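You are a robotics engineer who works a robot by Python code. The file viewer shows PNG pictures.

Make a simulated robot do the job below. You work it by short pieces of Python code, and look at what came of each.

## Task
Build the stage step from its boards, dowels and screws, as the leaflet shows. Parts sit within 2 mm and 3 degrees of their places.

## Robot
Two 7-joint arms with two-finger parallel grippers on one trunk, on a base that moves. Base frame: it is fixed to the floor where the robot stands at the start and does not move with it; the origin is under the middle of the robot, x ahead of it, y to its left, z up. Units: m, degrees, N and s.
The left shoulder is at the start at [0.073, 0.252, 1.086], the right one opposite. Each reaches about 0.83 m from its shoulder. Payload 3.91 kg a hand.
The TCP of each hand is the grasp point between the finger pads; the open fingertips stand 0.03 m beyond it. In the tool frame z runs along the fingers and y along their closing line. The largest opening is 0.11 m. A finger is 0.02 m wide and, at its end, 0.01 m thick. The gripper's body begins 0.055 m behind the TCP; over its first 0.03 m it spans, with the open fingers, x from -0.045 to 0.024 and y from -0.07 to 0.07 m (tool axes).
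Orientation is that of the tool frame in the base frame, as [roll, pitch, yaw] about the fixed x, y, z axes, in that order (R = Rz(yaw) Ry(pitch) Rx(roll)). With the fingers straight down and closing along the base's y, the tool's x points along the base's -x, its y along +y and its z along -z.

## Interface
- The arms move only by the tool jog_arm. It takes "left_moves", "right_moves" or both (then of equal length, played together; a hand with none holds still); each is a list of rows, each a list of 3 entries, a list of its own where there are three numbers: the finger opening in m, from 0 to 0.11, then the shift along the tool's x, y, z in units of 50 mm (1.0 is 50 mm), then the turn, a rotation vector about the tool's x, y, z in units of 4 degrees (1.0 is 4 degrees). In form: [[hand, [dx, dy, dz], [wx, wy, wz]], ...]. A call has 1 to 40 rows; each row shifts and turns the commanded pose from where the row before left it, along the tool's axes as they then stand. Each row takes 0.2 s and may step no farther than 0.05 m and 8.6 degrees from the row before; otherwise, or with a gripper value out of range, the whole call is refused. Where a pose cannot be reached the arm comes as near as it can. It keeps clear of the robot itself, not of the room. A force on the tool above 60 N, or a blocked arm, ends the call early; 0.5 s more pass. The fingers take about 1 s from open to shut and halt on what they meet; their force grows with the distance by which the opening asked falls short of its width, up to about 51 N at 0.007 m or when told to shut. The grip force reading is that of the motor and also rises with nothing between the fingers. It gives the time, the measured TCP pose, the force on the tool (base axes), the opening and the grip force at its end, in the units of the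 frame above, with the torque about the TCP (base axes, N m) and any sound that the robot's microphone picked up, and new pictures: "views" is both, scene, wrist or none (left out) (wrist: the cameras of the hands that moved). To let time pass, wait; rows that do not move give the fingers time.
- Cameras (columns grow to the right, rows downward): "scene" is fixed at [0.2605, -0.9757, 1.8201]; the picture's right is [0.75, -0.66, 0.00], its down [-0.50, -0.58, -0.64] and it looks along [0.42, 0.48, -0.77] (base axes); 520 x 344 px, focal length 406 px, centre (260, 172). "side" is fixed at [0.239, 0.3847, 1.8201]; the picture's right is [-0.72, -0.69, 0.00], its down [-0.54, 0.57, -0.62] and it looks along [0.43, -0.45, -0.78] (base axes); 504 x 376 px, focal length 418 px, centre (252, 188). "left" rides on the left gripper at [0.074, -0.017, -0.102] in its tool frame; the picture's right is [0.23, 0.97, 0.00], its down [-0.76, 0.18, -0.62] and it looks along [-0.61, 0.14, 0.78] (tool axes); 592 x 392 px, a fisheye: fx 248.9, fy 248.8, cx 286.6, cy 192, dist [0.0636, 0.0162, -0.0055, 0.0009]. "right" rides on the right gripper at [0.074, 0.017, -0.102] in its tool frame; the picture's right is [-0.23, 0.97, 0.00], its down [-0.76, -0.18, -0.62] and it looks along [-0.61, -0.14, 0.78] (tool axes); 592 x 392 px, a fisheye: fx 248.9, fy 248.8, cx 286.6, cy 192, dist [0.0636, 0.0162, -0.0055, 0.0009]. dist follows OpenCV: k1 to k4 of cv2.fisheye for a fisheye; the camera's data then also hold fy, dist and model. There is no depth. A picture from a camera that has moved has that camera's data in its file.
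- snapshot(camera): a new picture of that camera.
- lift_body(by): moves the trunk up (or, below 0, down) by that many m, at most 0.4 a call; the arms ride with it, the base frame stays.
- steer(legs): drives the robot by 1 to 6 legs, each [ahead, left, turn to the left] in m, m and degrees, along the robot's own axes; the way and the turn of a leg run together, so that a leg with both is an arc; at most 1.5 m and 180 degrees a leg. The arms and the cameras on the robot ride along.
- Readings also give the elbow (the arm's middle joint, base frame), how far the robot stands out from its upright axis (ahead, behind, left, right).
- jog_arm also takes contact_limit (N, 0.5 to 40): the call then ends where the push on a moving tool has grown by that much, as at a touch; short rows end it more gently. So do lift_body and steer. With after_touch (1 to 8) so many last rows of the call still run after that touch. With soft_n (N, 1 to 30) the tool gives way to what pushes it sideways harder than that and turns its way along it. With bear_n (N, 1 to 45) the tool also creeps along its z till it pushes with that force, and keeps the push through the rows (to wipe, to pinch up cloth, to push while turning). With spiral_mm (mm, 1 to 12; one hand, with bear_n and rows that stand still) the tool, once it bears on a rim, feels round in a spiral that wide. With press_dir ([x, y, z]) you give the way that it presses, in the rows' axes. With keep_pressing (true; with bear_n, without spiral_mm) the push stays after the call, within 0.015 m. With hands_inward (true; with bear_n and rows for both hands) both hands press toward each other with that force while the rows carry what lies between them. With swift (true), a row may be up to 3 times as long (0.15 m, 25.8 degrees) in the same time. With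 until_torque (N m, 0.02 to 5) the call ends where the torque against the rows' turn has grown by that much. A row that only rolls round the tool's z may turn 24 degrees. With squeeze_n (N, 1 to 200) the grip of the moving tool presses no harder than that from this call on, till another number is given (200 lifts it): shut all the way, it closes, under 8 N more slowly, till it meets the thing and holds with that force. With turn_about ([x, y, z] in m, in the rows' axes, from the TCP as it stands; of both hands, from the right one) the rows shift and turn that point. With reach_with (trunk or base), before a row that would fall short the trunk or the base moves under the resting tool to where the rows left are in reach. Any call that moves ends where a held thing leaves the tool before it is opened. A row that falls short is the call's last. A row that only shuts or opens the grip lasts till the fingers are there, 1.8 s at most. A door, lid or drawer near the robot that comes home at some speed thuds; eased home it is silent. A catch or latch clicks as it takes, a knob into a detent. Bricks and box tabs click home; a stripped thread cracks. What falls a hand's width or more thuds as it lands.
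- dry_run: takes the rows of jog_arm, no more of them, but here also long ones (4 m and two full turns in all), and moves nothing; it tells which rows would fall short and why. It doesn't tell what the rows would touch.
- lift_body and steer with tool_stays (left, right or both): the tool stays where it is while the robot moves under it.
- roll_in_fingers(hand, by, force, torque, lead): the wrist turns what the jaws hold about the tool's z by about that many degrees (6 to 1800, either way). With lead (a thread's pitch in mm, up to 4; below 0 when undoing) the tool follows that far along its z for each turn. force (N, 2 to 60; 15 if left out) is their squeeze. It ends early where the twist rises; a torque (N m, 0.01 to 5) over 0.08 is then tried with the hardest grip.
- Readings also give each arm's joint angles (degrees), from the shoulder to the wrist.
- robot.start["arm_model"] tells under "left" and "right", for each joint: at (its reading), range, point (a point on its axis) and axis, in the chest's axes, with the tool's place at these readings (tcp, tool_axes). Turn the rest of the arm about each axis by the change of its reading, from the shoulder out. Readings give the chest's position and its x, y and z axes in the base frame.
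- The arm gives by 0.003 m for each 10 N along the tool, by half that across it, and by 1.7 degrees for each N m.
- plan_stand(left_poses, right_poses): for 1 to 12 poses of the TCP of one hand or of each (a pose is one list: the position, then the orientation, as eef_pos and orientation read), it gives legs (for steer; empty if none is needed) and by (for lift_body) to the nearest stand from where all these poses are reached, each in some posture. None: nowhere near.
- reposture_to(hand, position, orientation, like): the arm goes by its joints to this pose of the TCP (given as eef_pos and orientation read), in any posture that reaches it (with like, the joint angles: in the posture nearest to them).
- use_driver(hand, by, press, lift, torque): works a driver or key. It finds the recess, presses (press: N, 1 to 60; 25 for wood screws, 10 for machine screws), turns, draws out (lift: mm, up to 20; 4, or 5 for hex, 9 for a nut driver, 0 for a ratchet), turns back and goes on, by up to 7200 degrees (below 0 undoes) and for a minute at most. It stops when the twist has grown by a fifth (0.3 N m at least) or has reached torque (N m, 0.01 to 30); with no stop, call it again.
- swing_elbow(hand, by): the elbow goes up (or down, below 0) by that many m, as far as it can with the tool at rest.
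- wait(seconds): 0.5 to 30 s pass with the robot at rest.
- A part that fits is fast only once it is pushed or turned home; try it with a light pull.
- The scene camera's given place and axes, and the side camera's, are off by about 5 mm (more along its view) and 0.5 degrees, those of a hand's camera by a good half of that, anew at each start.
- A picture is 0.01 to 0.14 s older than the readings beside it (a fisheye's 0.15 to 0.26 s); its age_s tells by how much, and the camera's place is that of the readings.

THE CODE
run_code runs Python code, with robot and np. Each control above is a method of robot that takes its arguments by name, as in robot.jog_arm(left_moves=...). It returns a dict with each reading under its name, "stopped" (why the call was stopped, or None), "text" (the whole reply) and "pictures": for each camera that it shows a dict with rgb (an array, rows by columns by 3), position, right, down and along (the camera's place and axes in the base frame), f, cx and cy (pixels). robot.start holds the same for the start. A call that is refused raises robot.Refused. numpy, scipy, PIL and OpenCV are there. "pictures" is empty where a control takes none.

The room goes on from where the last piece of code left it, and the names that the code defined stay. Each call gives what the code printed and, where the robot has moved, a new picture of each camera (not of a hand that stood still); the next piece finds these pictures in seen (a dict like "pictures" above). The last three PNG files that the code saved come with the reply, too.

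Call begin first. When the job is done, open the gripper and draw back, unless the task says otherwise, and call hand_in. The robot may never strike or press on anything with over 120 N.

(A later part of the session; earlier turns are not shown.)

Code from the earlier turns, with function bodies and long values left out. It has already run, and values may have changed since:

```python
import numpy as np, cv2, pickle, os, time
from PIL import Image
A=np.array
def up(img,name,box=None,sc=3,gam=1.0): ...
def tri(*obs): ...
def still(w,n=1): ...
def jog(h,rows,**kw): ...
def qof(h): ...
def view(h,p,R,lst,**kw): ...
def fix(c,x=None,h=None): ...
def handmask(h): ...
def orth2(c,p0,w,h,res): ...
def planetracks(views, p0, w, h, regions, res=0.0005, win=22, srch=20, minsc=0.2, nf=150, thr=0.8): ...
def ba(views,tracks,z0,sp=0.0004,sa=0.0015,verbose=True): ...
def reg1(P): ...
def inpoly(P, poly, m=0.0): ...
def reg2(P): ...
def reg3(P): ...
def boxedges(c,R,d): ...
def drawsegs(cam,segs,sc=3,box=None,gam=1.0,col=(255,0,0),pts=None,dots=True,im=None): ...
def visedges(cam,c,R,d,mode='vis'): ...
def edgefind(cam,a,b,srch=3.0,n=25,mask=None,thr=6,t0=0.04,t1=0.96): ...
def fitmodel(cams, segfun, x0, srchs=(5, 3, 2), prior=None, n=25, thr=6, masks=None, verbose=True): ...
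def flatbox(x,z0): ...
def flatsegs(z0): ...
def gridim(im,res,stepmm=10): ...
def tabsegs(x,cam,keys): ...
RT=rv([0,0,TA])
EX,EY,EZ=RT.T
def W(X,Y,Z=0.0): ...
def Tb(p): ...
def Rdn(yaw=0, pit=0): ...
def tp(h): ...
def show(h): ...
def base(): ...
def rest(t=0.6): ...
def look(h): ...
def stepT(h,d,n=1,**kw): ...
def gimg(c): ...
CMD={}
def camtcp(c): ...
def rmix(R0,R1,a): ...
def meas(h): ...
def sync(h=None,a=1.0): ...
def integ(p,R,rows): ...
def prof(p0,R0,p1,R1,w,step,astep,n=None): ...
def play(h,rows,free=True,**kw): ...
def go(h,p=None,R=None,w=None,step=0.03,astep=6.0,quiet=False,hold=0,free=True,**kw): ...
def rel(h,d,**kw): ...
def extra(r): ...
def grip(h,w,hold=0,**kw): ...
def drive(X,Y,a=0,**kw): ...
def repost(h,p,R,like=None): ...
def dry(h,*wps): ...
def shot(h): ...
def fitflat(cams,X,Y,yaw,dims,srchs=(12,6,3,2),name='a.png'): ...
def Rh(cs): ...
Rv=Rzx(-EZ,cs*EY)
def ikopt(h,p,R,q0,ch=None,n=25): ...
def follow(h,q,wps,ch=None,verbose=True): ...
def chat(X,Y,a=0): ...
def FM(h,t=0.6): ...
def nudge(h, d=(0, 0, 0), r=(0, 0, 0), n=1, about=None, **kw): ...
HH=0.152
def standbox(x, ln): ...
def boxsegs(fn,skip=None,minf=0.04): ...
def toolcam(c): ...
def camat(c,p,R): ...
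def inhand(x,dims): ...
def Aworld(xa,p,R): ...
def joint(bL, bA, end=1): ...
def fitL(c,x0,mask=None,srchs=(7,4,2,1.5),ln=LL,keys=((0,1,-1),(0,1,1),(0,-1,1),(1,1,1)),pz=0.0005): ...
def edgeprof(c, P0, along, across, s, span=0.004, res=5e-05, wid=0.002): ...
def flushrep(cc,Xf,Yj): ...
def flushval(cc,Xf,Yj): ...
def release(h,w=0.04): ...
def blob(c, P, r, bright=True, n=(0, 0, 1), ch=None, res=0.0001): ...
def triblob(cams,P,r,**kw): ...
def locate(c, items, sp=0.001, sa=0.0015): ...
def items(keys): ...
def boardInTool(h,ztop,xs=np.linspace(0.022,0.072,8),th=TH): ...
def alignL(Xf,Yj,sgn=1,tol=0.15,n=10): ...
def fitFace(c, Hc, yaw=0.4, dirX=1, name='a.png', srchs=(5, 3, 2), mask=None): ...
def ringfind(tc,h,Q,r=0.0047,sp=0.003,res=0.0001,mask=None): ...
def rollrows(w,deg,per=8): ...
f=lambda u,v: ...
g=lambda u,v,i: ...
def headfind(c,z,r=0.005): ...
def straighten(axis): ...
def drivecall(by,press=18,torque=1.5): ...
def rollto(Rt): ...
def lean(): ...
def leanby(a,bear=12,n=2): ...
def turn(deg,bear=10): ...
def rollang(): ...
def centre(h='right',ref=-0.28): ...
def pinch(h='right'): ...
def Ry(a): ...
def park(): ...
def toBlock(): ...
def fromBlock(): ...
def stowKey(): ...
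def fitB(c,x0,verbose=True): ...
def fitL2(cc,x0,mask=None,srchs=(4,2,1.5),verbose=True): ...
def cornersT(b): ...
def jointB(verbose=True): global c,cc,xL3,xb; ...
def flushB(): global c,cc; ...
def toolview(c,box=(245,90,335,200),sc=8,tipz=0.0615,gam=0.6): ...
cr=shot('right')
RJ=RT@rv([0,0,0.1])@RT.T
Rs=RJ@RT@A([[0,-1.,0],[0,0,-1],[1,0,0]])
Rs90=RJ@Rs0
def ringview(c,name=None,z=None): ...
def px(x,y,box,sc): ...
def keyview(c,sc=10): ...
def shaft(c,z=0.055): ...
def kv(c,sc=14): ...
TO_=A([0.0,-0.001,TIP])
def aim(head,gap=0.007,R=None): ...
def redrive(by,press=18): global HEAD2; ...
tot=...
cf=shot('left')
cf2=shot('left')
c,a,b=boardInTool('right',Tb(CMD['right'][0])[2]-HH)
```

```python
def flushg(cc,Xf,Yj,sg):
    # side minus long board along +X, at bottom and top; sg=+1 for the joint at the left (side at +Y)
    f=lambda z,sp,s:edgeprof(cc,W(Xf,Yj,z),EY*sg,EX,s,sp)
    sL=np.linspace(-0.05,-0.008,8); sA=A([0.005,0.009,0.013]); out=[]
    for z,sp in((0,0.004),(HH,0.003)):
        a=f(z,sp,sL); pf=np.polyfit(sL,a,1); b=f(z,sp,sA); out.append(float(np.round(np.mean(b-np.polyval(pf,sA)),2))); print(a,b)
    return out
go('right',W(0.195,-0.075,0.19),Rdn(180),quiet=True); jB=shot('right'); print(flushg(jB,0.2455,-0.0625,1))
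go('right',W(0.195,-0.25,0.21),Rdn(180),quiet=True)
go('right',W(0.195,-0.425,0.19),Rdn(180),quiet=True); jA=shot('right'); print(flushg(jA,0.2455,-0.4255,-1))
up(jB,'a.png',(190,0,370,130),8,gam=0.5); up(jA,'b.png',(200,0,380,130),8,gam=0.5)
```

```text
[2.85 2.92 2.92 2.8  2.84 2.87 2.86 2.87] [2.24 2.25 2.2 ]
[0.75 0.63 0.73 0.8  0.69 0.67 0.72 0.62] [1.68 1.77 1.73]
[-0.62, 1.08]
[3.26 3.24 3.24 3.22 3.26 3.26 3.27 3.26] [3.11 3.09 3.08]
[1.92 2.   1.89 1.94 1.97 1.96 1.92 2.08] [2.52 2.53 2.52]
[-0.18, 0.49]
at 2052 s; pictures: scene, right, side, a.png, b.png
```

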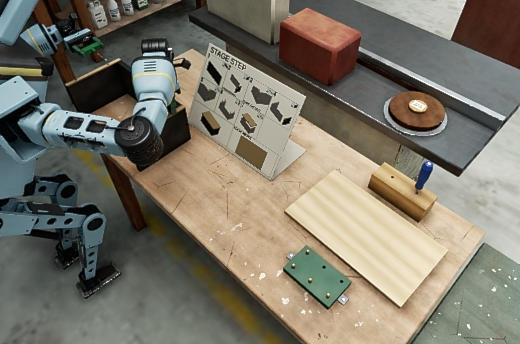

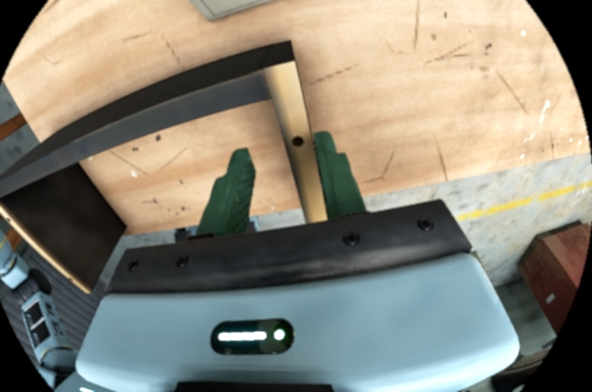

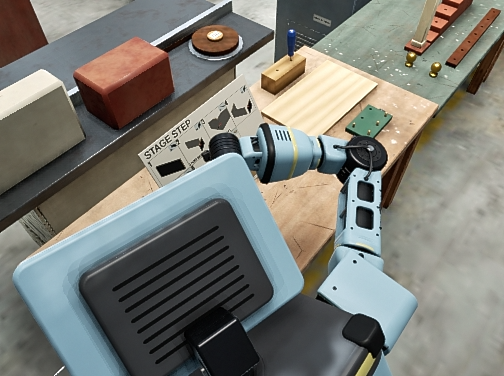

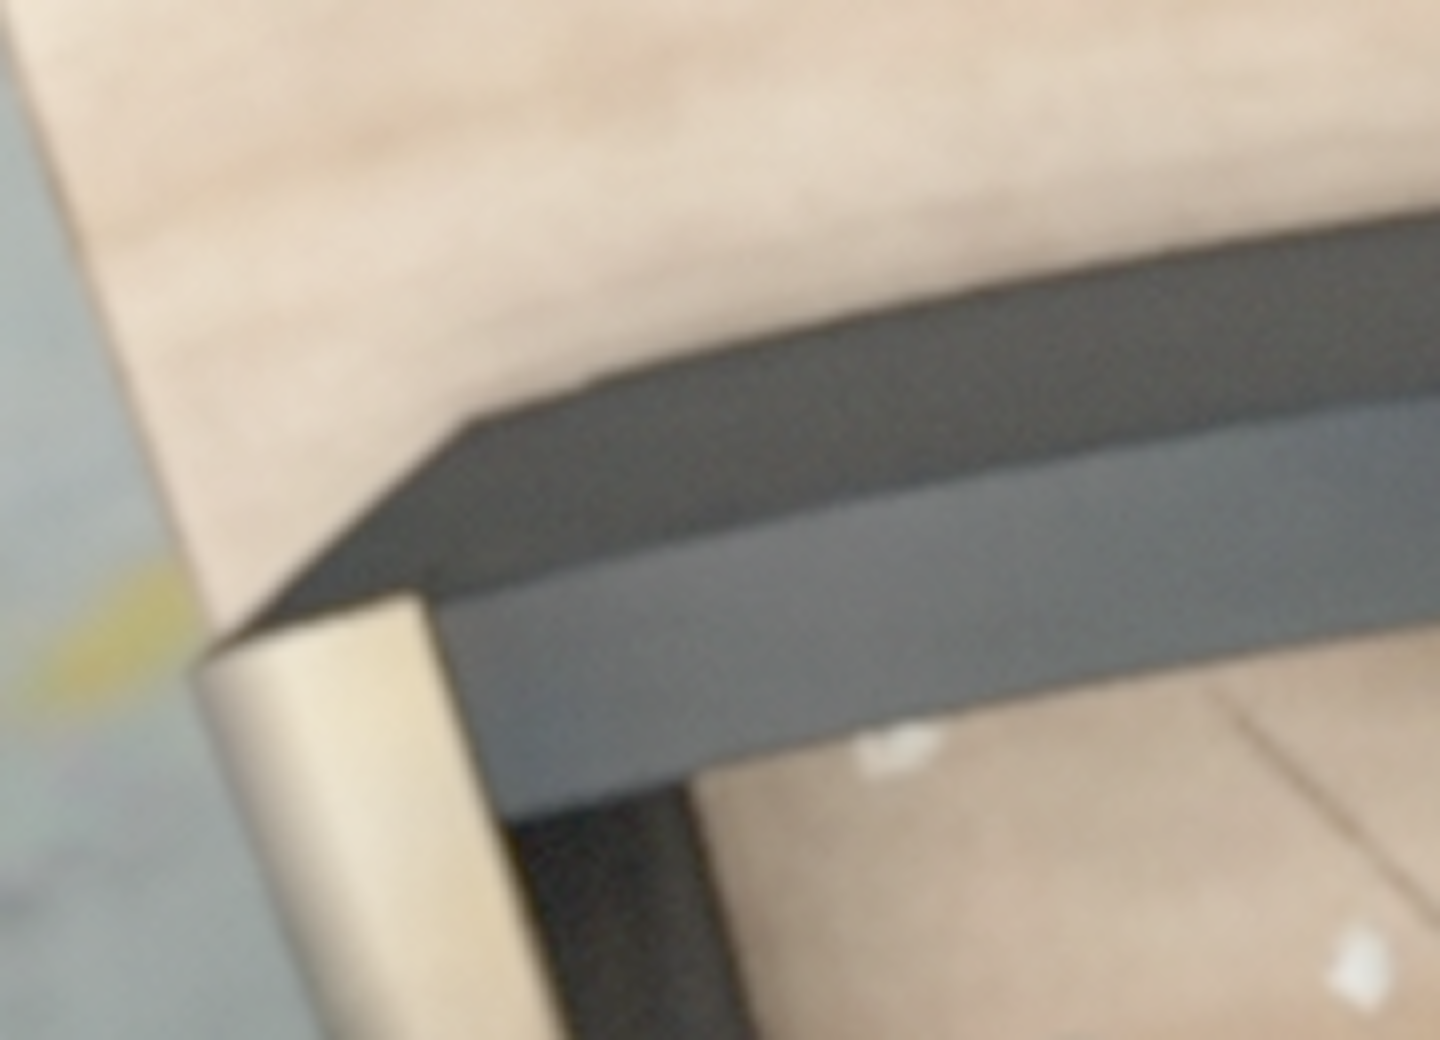

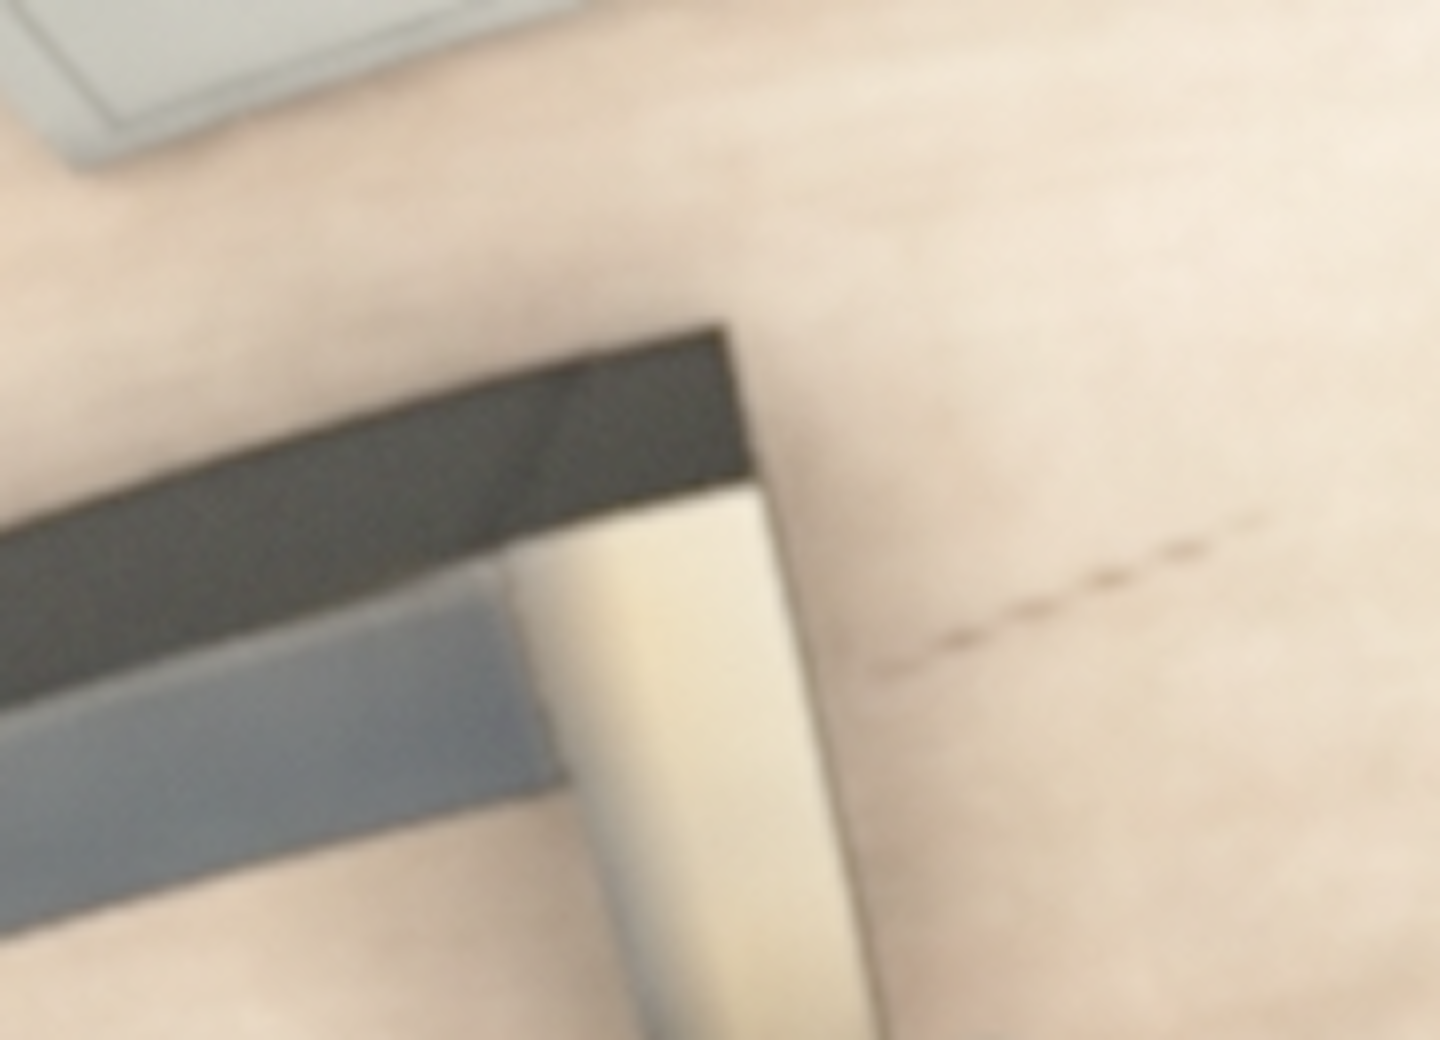

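```python
go('right',W(0.21,-0.25,0.25),Rdn(180),quiet=True); go('right',W(0.237,-0.222,0.24),Rv,astep=8,quiet=True); go('right',W(0.237,-0.222,0.195),Rv,step=0.02,quiet=True)
c,a,b=boardInTool('right',Tb(CMD['right'][0])[2]-HH); assert abs(np.median(a)+np.median(b))/2<3
go('right',W(0.2375,-0.222,0.124),Rv,step=0.012,contact_limit=5)
centre(); pinch('right'); print('lean',lean())
r=jog('right',still(0.0,4),bear_n=12,keep_pressing=True); show('right'); print('lean',lean())
go('left',W(0.238,0.105,0.075),Rs90,step=0.01,quiet=True); k90=shot('left')
go('left',None,Rs,astep=8,quiet=True); k0b=shot('left')
HEAD2=W(0.2385,-0.0445,0.075)
Image.fromarray(np.hstack([kv(k90),kv(k0b)])).save('a.png')
```

```text
edges [-2.01 -1.88 -1.98 -1.98 -1.97 -1.92 -2.   -1.91] [-1.08 -1.15 -1.13 -1.14 -1.08 -1.05 -1.08 -1.02]
go err 2.5mm 0.2deg right T [ 236.7 -219.8  124.9] z [-0.003 -0.    -1.   ] y [-1.    -0.001  0.003] F [-0.1 -0.6 -0.2] M [-0.02  0.01 -0.03] w 0.0398 g 0.0 q [127, 34, -96, 107, 94, -86, -18]
edges [-1.91 -1.87 -1.9  -1.83 -1.78 -1.85 -1.75 -1.83] [-3.51 -0.73 -0.69 -0.67 -0.63 -0.62 -0.57 -0.56]
off -0.99 yaw 0.03
edges [-1.41 -1.26 -1.31 -1.25 -1.2  -1.15 -1.23 -1.16] [-3.52 -0.4  -0.27 -0.25 -0.23 -0.18 -0.18 -0.16]
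off -0.57 yaw 0.13
edges [-0.55 -0.65 -0.58 -0.55 -0.55 -0.53 -0.55 -0.52] [-3.52 -3.18  0.38  0.43  0.47  0.47  0.48  0.5 ]
off 0.24 yaw -0.02
right T [ 238.3 -222.1  124.2] z [ 0.009 -0.002 -1.   ] y [-1.    -0.001 -0.009] F [-2.6 -0.5  0.1] M [-0.4  -0.31 -0.09] w 0.018 g 51.5 q [127, 34, -97, 108, 94, -85, -18]
lean 0.5312872282581149
right T [ 238.4 -222.2  124.2] z [ 0.009  0.    -1.   ] y [-1.    -0.001 -0.009] F [-1.3 -0.6  9.7] M [ 0.08 -0.46 -0.07] w 0.018 g 50.5 q [127, 34, -96, 108, 93, -86, -18]
lean 0.5381778833242948
[ -1.5  -1.  147.7]
[ -0.6  -1.7 149.7]
at 2076 s; pictures: scene, right, left, side, a.png
```

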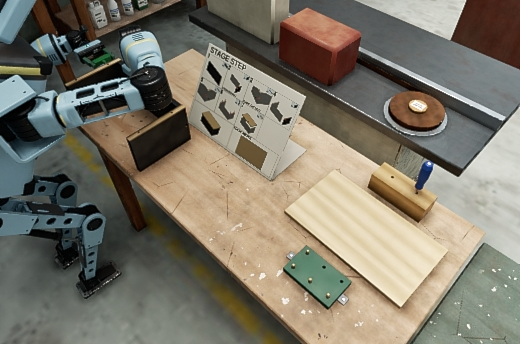

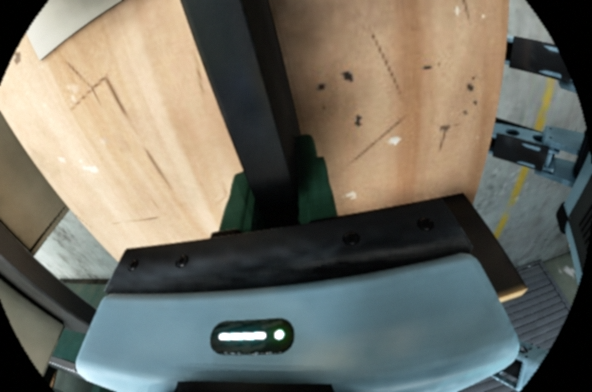

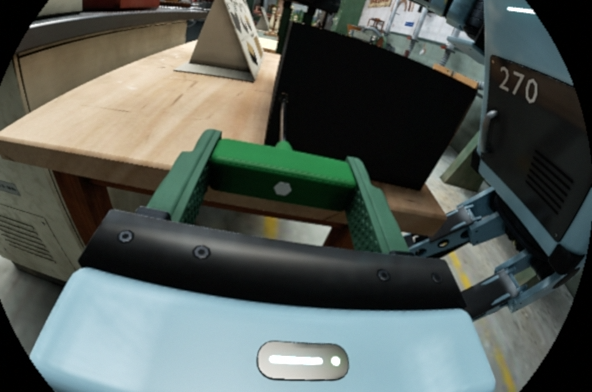

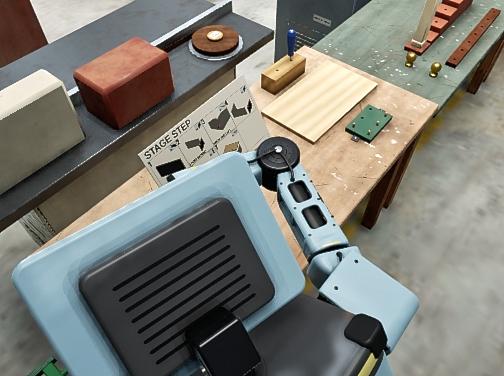

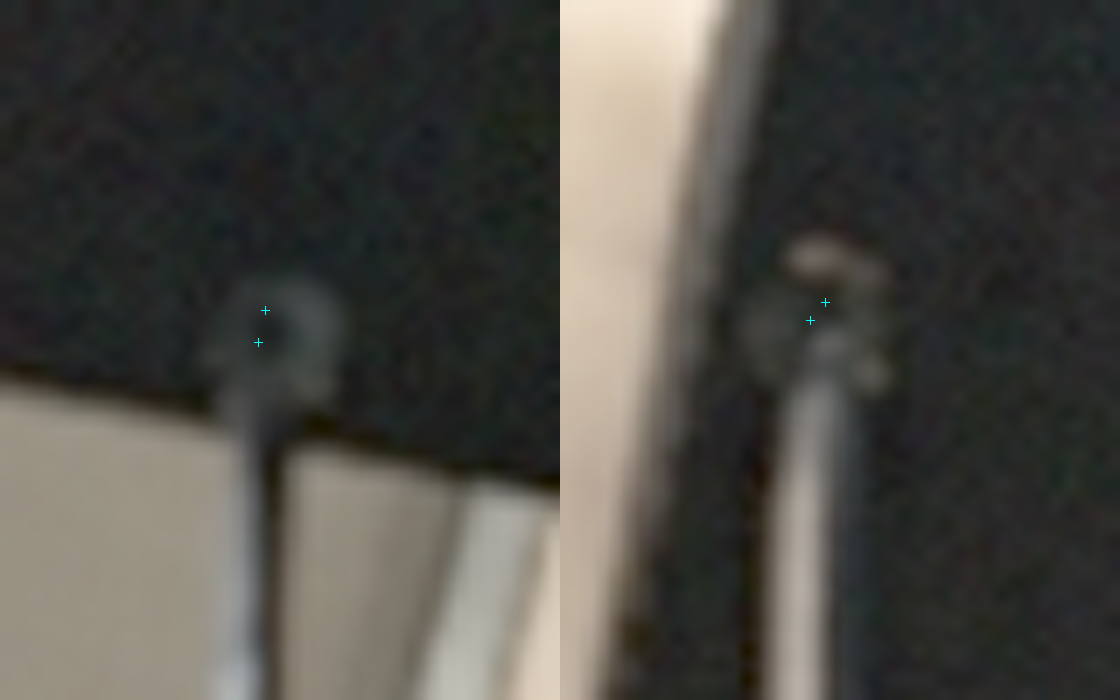

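```python
HEAD2,e=tri((k90,*px(275,345,(265,75),14)),(k0b,*px(255,320,(265,75),14))); print(np.round(Tb(HEAD2)*1000,1),e)
t=Tb(HEAD2); HEAD2=W(t[0],-0.045,t[2]); ca=aim(HEAD2); Image.fromarray(kv(ca)).save('a.png')
r=drivecall(-90,press=18,torque=3); p,R=meas('left'); print('tip',np.round(Tb(p+R@TO_)*1000,1),'lean %.2f'%lean())
```

```text
[238.5 -45.7  74.2] [0.6, 0.6]
[  0.4   0.3 134.4]
stopped: None
  > turned: -89.0
took 24.699999999999818
left T [238.3  79.2  76.4] z [-0.011 -1.    -0.011] y [-0.982  0.008  0.187] F [ 1.3 -0.3  0.1] M [-0.09  0.02  0.12] w 0.0753 g 49.5 q [49, 34, -19, 93, 124, -74, 111]
right T [ 237.  -222.5  124.5] z [ 0.007  0.003 -1.   ] y [-1.     0.003 -0.007] F [-3.2 -5.9 12.8] M [0.11 0.01 0.07] w 0.018 g 51.0 q [126, 35, -96, 108, 93, -85, -18]
tip [238.7 -46.7  75. ] lean 0.38
at 2106 s; pictures: scene, left, side, a.png
```

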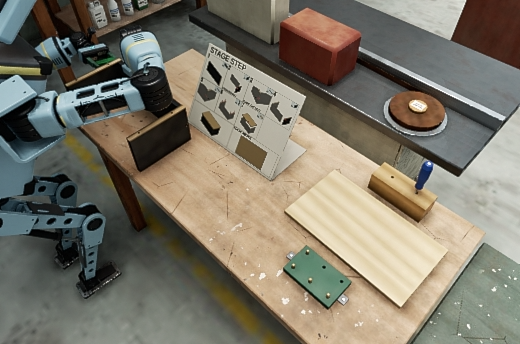

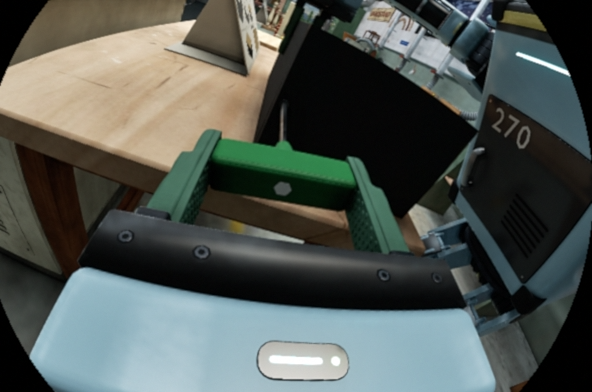

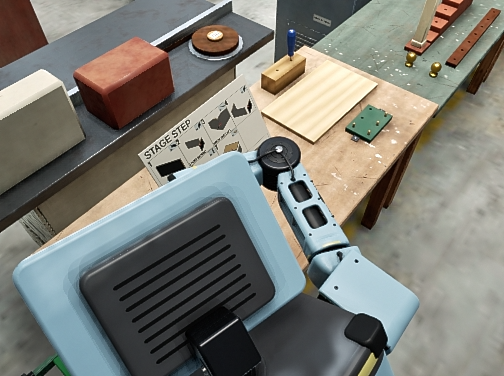

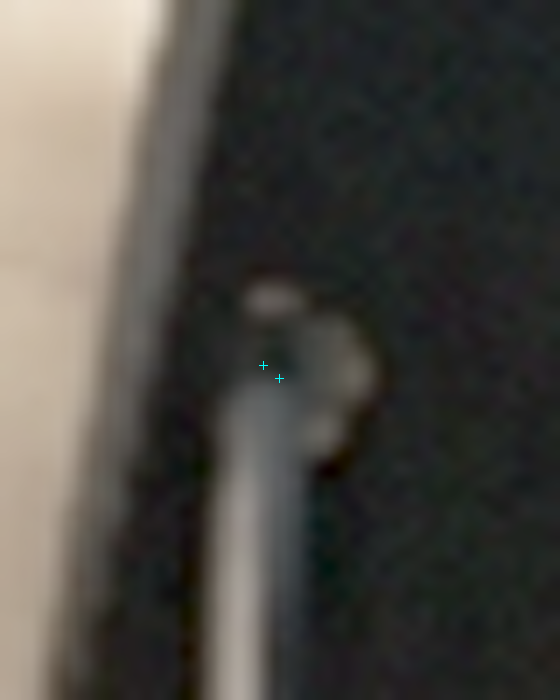

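```python
p,R=meas('left'); tip=Tb(p+R@TO_); HEAD2=W(tip[0],tip[1]+0.002,tip[2])
play('left',[[0.0,[0,0,-0.06],[0,0,0]]]*6,free=False)
print('lean',lean()); show('right')
for a in(0.4,0.4): leanby(a,bear=12)
go('left',W(0.238,0.17,0.10),Rs,quiet=True)
def letgo():
    sync('right'); r=jog('right',still(0.0,3),bear_n=2); sync('right'); release('right'); sync('right')
    rel('right',[0,0,0.07],step=0.012,quiet=True); rel('right',[0,0,0.05],quiet=True)
def inspectU():
    global jA,jB
    go('right',W(0.20,-0.20,0.25),Rdn(180),astep=8,quiet=True)
    go('right',W(0.195,-0.075,0.19),Rdn(180),quiet=True); jB=shot('right'); print('B',flushg(jB,0.2465,-0.0625,1))
    go('right',W(0.195,-0.25,0.21),Rdn(180),quiet=True)
    go('right',W(0.195,-0.425,0.19),Rdn(180),quiet=True); jA=shot('right'); print('A',flushg(jA,0.2465,-0.4255,-1))
    go('right',W(0.21,-0.25,0.25),Rdn(180),quiet=True)
    up(jB,'a.png',(190,0,370,130),6,gam=0.5); up(jA,'b.png',(200,0,380,130),6,gam=0.5)
letgo(); inspectU()
```

```text
lean 0.37675408054427545
right T [ 237.  -222.5  124.5] z [ 0.007  0.003 -1.   ] y [-1.     0.003 -0.007] F [-2.2 -6.4 12.6] M [ 0.16 -0.01  0.05] w 0.018 g 50.7 q [126, 35, -96, 108, 93, -85, -18]
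lean 0.28 [-2.7 -5.2 11.5] [-0.03 -0.12  0.04] [ 237.4 -222.5  124.5] 0.018
lean 0.26 [-3.5 -5.7 12.2] [-0.05 -0.2   0.03] [ 237.4 -222.4  124.5] 0.018
right T [ 237.6 -222.8  123.6] z [ 0.003  0.    -1.   ] y [-1.    -0.001 -0.003] F [-1.   0.5  0.5] M [-0.   -0.02  0.03] w 0.0401 g 0.1 q [126, 35, -96, 107, 94, -86, -18]
[2.46 2.48 2.53 2.5  2.49 2.45 2.48 2.49] [1.93 1.86 1.97]
[0.4  0.39 0.39 0.42 0.42 0.41 0.35 0.34] [1.37 1.4  1.28]
B [-0.56, 1.0]
[2.12 1.97 1.97 2.   2.06 2.13 2.1  1.99] [1.74 1.71 1.82]
[0.2  0.12 0.17 0.16 0.14 0.18 0.17 0.26] [1.22 1.22 1.24]
A [-0.31, 1.0]
at 2130 s; pictures: scene, right, left, side, a.png, b.png
```

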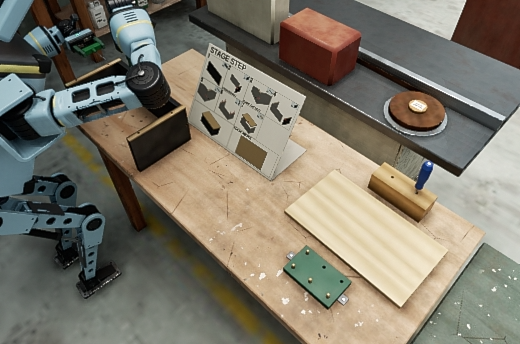

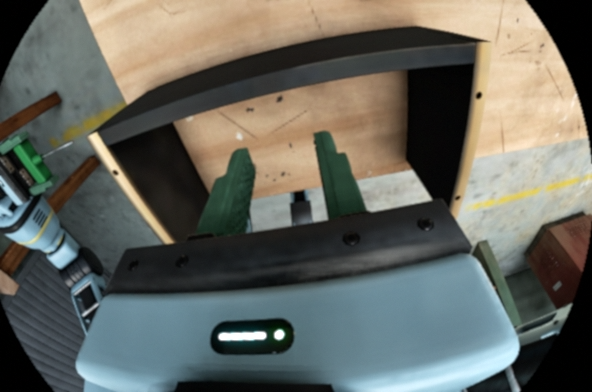

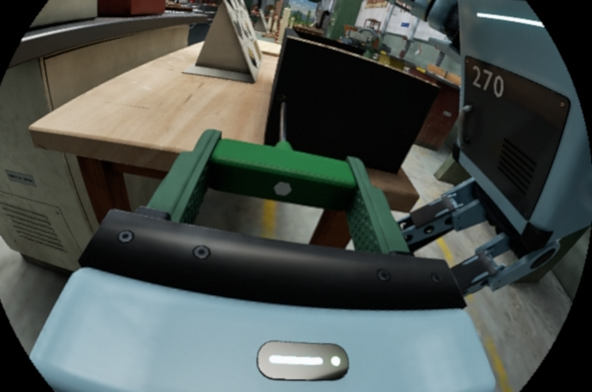

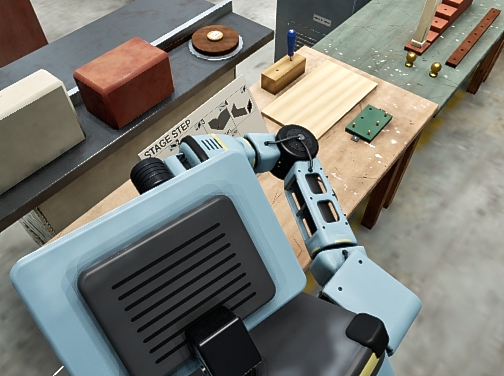

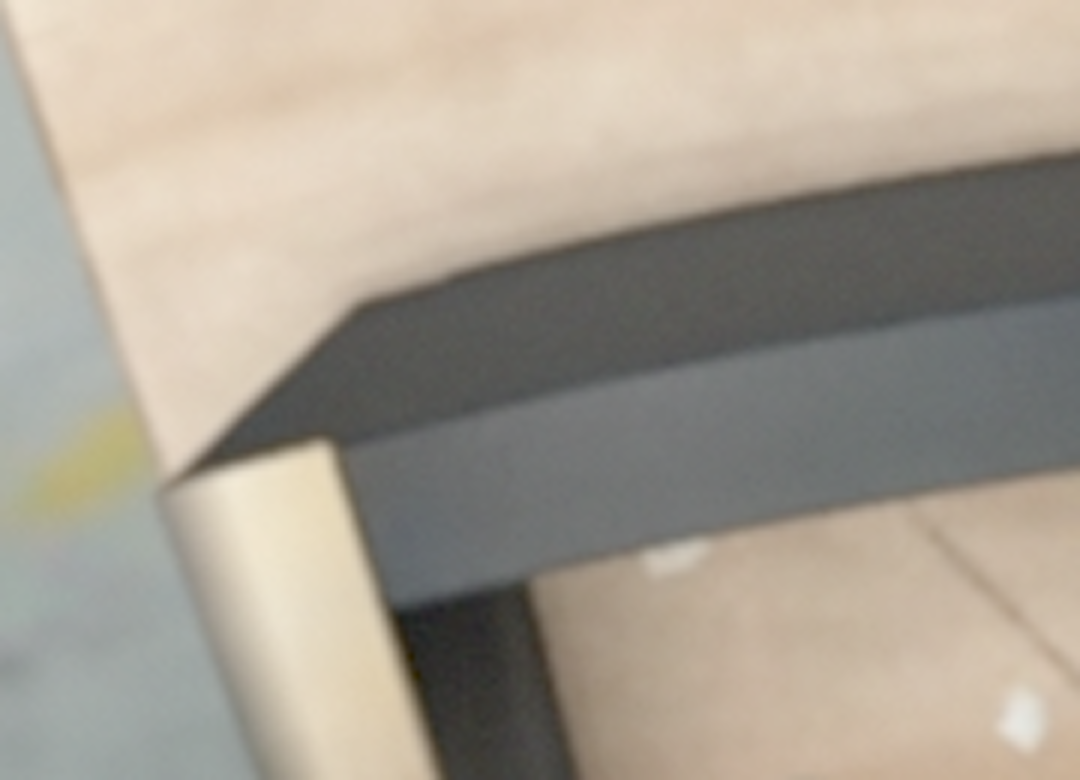

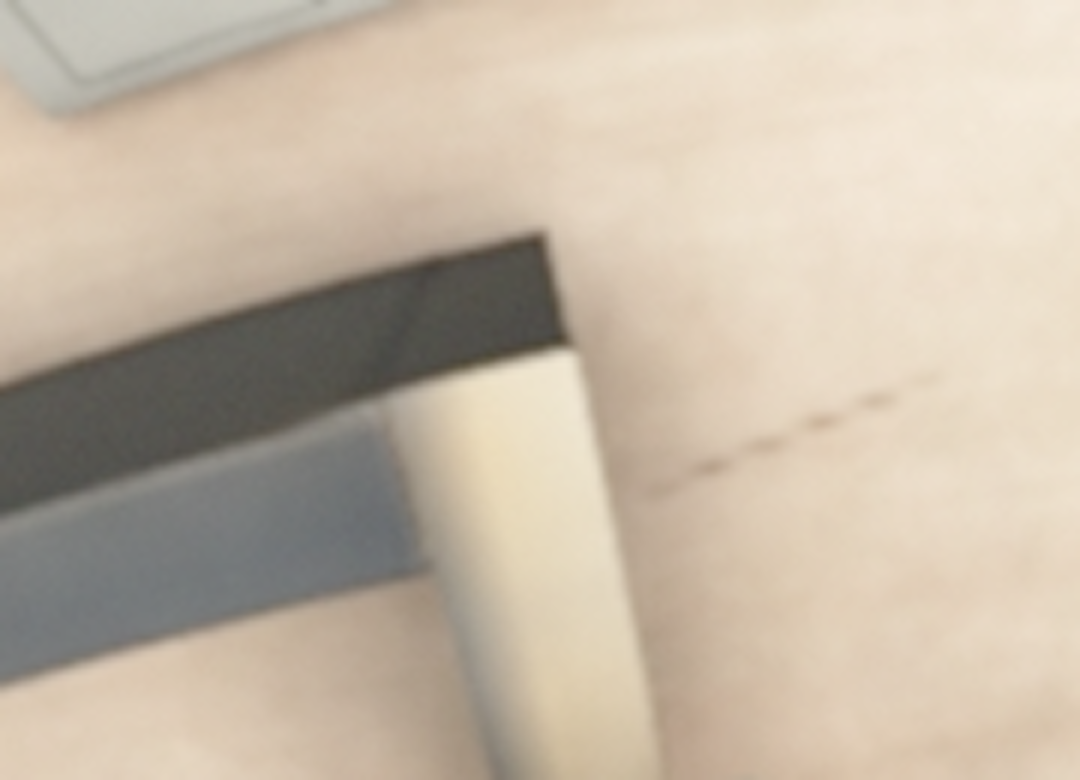

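```python
def leanL(c,X0):
    p0,R0=camtcp(c); cc=camat(c,p0,R0); y0=Tb(p0)[1]; s=np.linspace(-0.11,-0.02,12)
    f=lambda X,Z:np.median(edgeprof(cc,W(X,y0,Z),EY,EX,s,0.003))
    tf,tr,br=f(X0+0.009,HH),f(X0-0.009,HH),f(X0-0.009,0)
    print('top front %.2f top rear %.2f bottom rear %.2f  lean %.2f (by top front) hand lean %.2f'%(tf,tr,br,np.degrees((br-tf)/152),np.degrees((RT.T@R0[:,2])[0])))
leanL(cr,0.2365)
go('right',W(0.237,-0.222,0.24),Rv,astep=8,quiet=True)
for X in(0.2375,0.2365,0.2385):
    go('right',W(X,-0.222,0.195),Rv,step=0.02,quiet=True); c=shot('right'); leanL(c,0.238)
```

```text
code50:13: RuntimeWarning: invalid value encountered in scalar divide
  out.append((t[lo:hi+1]*g[lo:hi+1]).sum()/g[lo:hi+1].sum()*1000)
top front nan top rear nan bottom rear nan  lean nan (by top front) hand lean 0.09
top front nan top rear nan bottom rear nan  lean nan (by top front) hand lean -0.10
top front nan top rear nan bottom rear nan  lean nan (by top front) hand lean -0.10
top front nan top rear nan bottom rear nan  lean nan (by top front) hand lean -0.17
at 2136 s; pictures: scene, right, left, side
```

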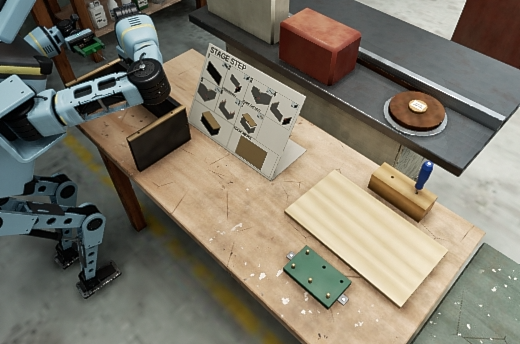

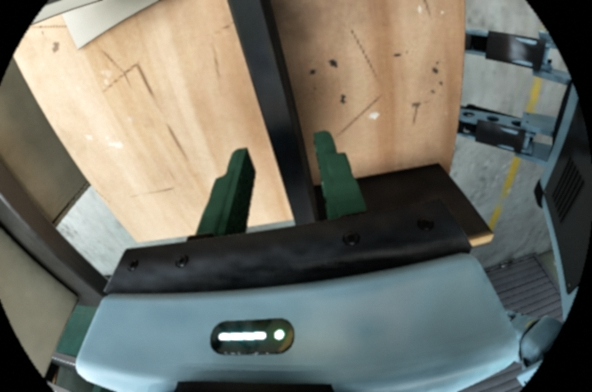

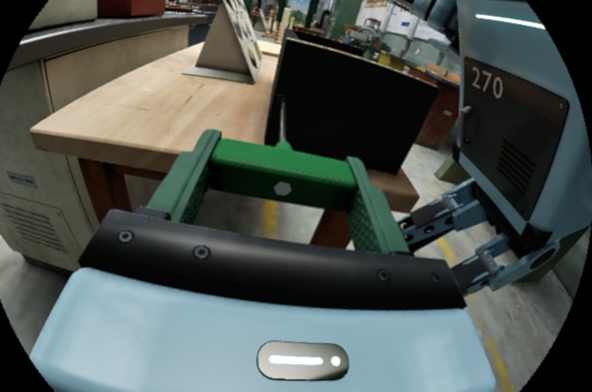

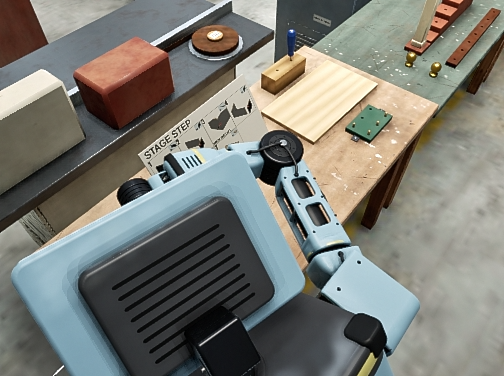

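```python
def leanL(c,X0):
    p0,R0=camtcp(c); cc=camat(c,p0,R0); y0=Tb(p0)[1]; s=np.linspace(-0.065,-0.005,14)
    f=lambda X,Z:np.nanmedian(edgeprof(cc,W(X,y0,Z),EY,EX,s,0.003))
    tf,tr,br=f(X0+0.009,HH),f(X0-0.009,HH),f(X0-0.009,0)
    print('top front %.2f top rear %.2f bottom rear %.2f  lean %.2f (by top front) %.2f (by top rear) hand lean %.2f'%(tf,tr,br,np.degrees((br-tf)/152),np.degrees((br-tr)/152),np.degrees((RT.T@R0[:,2])[0])))
leanL(cr,0.2365); leanL(c,0.238)
for i in range(2): leanL(shot('right'),0.238)
```

```text
top front -0.02 top rear 0.83 bottom rear -0.10  lean -0.03 (by top front) -0.35 (by top rear) hand lean 0.09
top front 0.21 top rear 1.12 bottom rear 1.27  lean 0.40 (by top front) 0.06 (by top rear) hand lean -0.17
top front 0.21 top rear 1.13 bottom rear 1.27  lean 0.40 (by top front) 0.05 (by top rear) hand lean -0.17
top front 0.22 top rear 1.13 bottom rear 1.25  lean 0.39 (by top front) 0.05 (by top rear) hand lean -0.16
at 2137 s; pictures: scene, side
```

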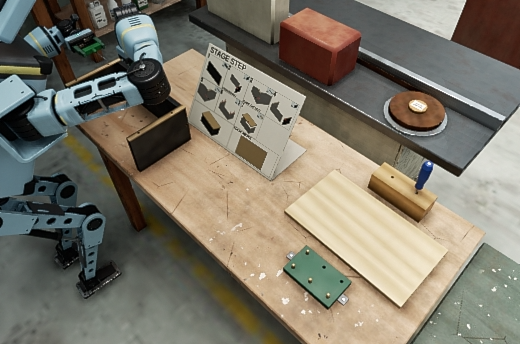

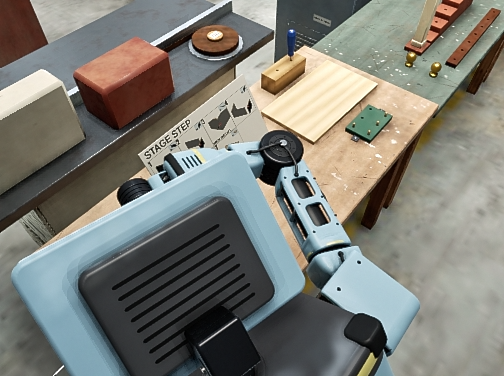

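```python
def grabL(X=0.2385,Y=-0.222):
    go('right',W(X,Y,0.195),Rv,step=0.02,quiet=True)
    c,a,b=boardInTool('right',Tb(CMD['right'][0])[2]-HH); assert abs(np.median(a)+np.median(b))/2<3
    go('right',W(X,Y,0.124),Rv,step=0.012,contact_limit=5,quiet=True); centre(); pinch('right'); print('lean',lean())
grabL()
PIV=W(0.2475,-0.222,0.0)
for i in range(7):
    nudge('right',(0,0,0),(0,0.3,0),about=PIV); F,M=FM('right'); l=lean(); print('lean %.2f'%l,np.round(F,1),np.round(M,2),np.round(tp('right')*1000,1))
    if l<-0.25: break
for i in range(3):
    F,M=FM('right',20); print('lean %.2f'%lean(),np.round(F,1),np.round(M,2))
```

```text
edges [-1.36 -1.05 -1.17 -1.17 -1.22 -1.19 -1.16 -1.18] [-0.3  -0.37 -0.37 -0.35 -0.32 -0.29 -0.35 -0.28]
edges [-0.57 -0.7  -0.7  -0.66 -0.6  -0.61 -0.58 -0.72] [ 0.72 -0.05  0.16  0.22  0.22  0.25  0.23  0.24]
off 0.17 yaw -0.11
right T [ 236.9 -220.6  122.5] z [ 0.01  0.   -1.  ] y [-1.    -0.001 -0.01 ] F [2.5 0.9 2.3] M [-0.46  1.01  0.17] w 0.018 g 51.2 q [123, 34, -93, 107, 91, -88, -17]
lean 0.5120295039450226
lean 0.24 [-1.9  1.6 -0.5] [-0.01 -0.22  0.01] [ 238.2 -220.3  122.9]
lean 0.02 [-3.9  1.  -0.1] [ 0.03 -0.14  0.01] [ 239.  -220.3  122.9]
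lean -0.17 [-3.4  2.   0. ] [ 0.02 -0.24  0.01] [ 239.7 -220.   122.2]
lean -0.56 [-1.6  2.8 -0.1] [-0.01 -0.21 -0.03] [ 239.3 -220.9  123.5]
lean -0.53 [-2.3  1.2 -0.2] [-0.02 -0.25 -0.07]
lean -0.47 [-2.1  1.2  0.4] [-0.01 -0.29 -0.01]
lean -0.46 [-1.5  1.3  0.2] [ 0.02 -0.3  -0.03]
at 2208 s; pictures: scene, right, side
```

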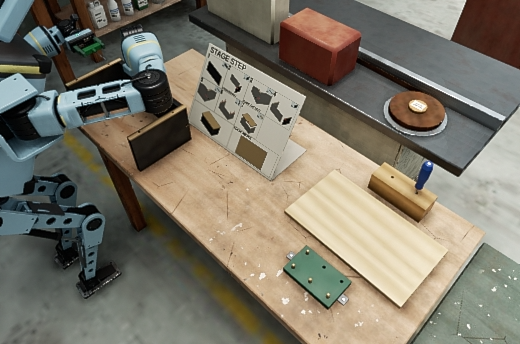

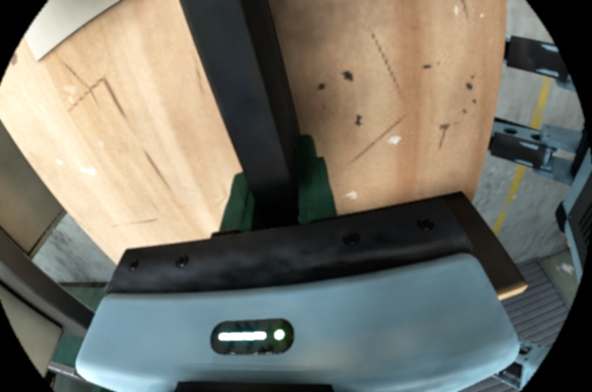

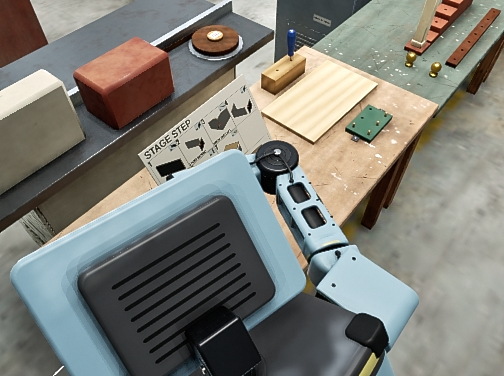

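```python
for i in range(6):
    nudge('right',(0,0,0),(0,-0.25,0),about=PIV); F,M=FM('right'); l=lean(); print('lean %.2f'%l,np.round(F,1),np.round(M,2),np.round(tp('right')*1000,1))
    if -M[1]-F[0]*0.123<0.12: break
release('right'); sync('right'); go('right',W(0.2385,-0.222,0.195),Rv,step=0.012,quiet=True)
leanL(shot('right'),0.238)
go('right',W(0.2375,-0.222,0.24),Rv,quiet=True); inspectU()
```

```text
lean -0.46 [-2.   1.5 -0.1] [-0.01 -0.33 -0.02] [ 239.4 -221.2  123.5]
lean 0.04 [-0.   2.3  0.3] [ 0.02 -0.31 -0.03] [ 237.6 -220.6  122.3]
lean 0.05 [-0.4  2.5  0.4] [ 0.03 -0.29 -0.08] [ 237.6 -220.6  122.3]
lean 0.31 [-0.4  1.6  0.2] [-0.   -0.19 -0.02] [ 237.  -221.   122.3]
lean 0.30 [ 0.2 -1.2 -0.2] [ 0.28 -0.31 -0.03] [ 237.2 -221.1  123.2]
lean 0.32 [3.7 1.  0.5] [-0.03  0.06 -0.03] [ 236.9 -221.1  123.2]
right T [ 237.  -221.1  123.1] z [ 0.005  0.002 -1.   ] y [-1.     0.003 -0.005] F [ 0.3 -0.6  0. ] M [-0.05  0.02  0.03] w 0.0396 g 0.1 q [123, 35, -93, 107, 91, -88, -18]
top front 1.10 top rear 1.95 bottom rear 1.67  lean 0.21 (by top front) -0.11 (by top rear) hand lean 0.29
[2.12 2.12 2.26 2.28 2.19 2.1  2.21 2.19] [1.63 1.73 1.47]
[0.2  0.1  0.26 0.27 0.25 0.2  0.25 0.23] [1.13 1.12 2.21]
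B [-0.6, 1.21]
[0.4  0.25 0.27 0.39 0.52 0.39 0.4  0.4 ] [0.23 0.2  0.13]
[-1.06 -1.04 -1.16 -1.16 -1.08 -1.12 -1.13 -1.05] [-0.24 -0.26 -0.23]
A [-0.28, 0.87]
at 2232 s; pictures: scene, right, side, a.png, b.png
```

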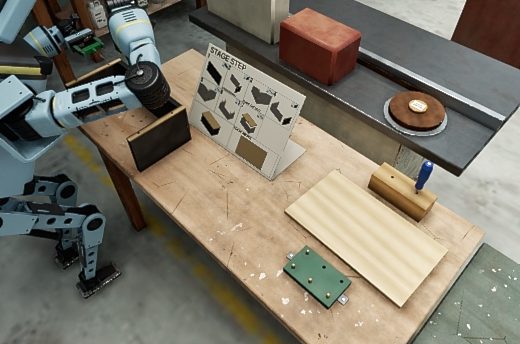

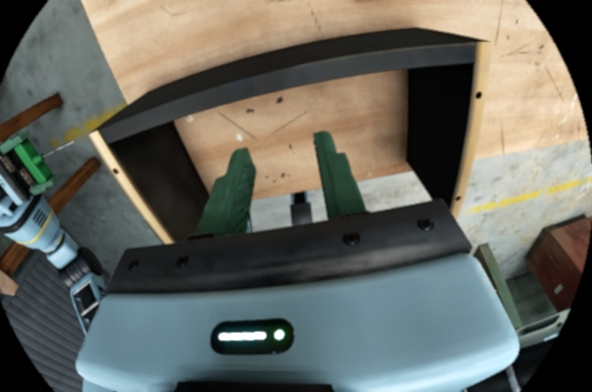

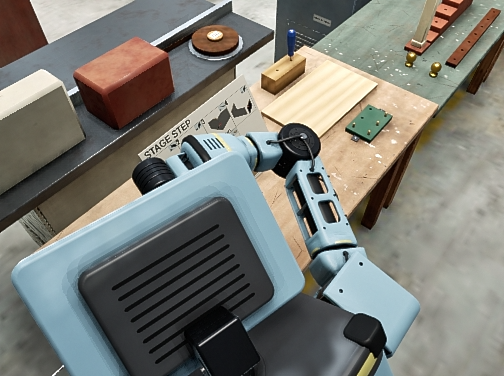

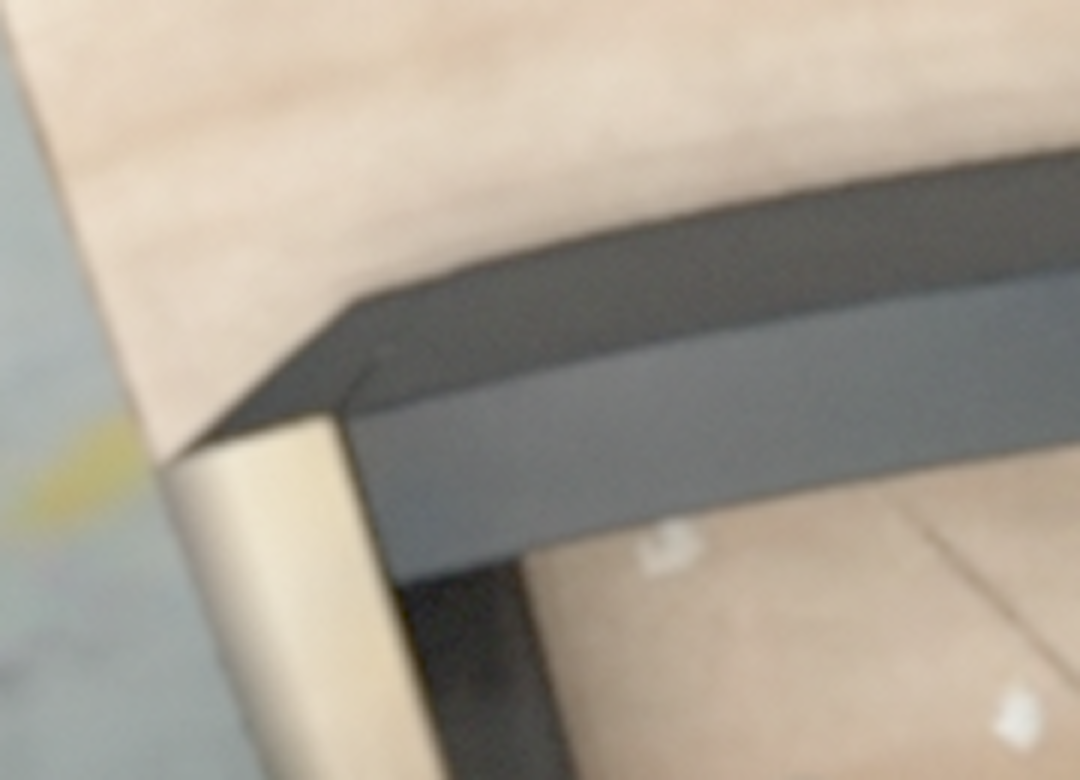

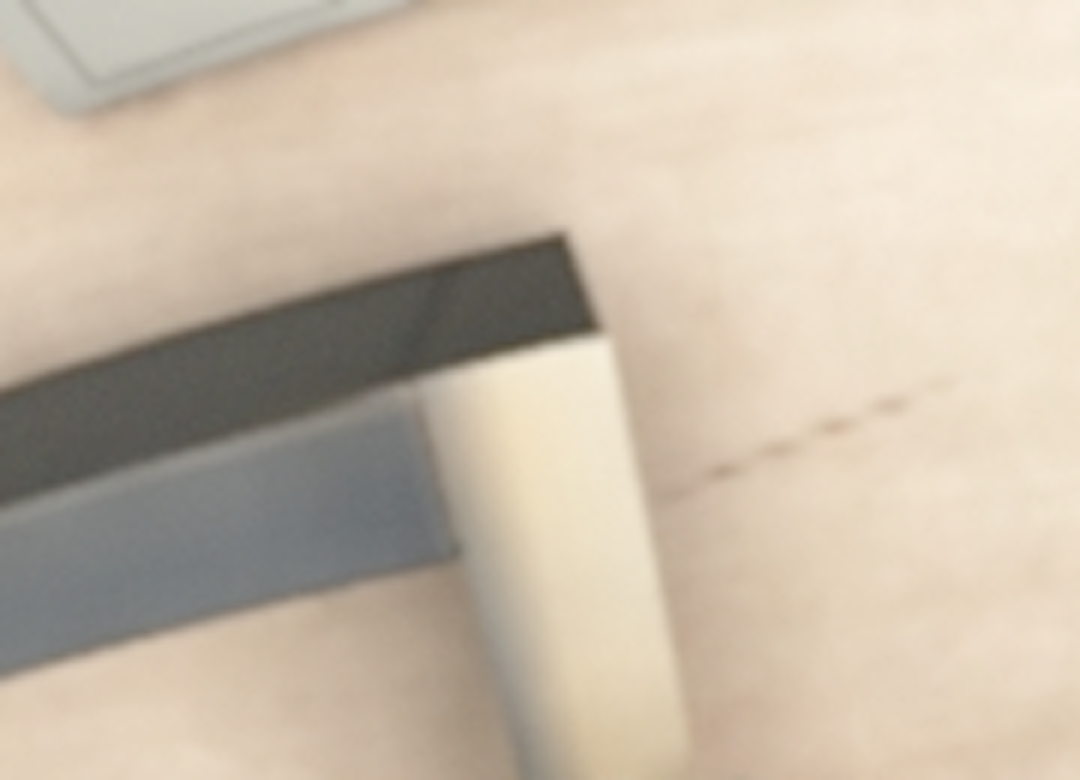

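```python
go('right',W(0.237,-0.222,0.24),Rv,astep=8,quiet=True); grabL(0.238)
r=jog('right',still(0.0,4),bear_n=12,keep_pressing=True); show('right'); print('lean',lean())
go('left',W(0.238,0.105,0.075),Rs90,step=0.01,quiet=True); k90=shot('left')
go('left',None,Rs,astep=8,quiet=True); k0b=shot('left')
HEAD2=W(0.238,-0.044,0.0745)
Image.fromarray(np.hstack([kv(k90),kv(k0b)])).save('a.png')
```

```text
edges [-0.74 -0.67 -0.61 -0.71 -0.69 -0.63 -0.64 -0.7 ] [0.34 0.38 0.28 0.32 0.35 0.4  0.35 0.4 ]
edges [-1.03 -0.98 -0.98 -1.   -0.94 -0.93 -0.91 -0.98] [-3.5  -0.13  0.    0.03  0.03  0.1   0.1   0.13]
off -0.18 yaw -0.01
right T [ 237.4 -221.3  123.9] z [ 0.007 -0.002 -1.   ] y [-1.     0.004 -0.007] F [-1.2 -0.5 -0.5] M [ 0.01  0.01 -0.01] w 0.0181 g 51.1 q [130, 34, -98, 108, 95, -85, -17]
lean 0.354317822556555
right T [ 237.4 -221.3  123.9] z [ 0.007 -0.002 -1.   ] y [-1.     0.004 -0.007] F [-0.2 -1.4 12.3] M [-0.06  0.13 -0.02] w 0.0181 g 51.4 q [129, 34, -98, 108, 95, -85, -18]
lean 0.354317822556555
[ -1.3  -1.3 148.5]
[ -0.1  -1.2 149.2]
at 2252 s; pictures: scene, right, left, side, a.png
```

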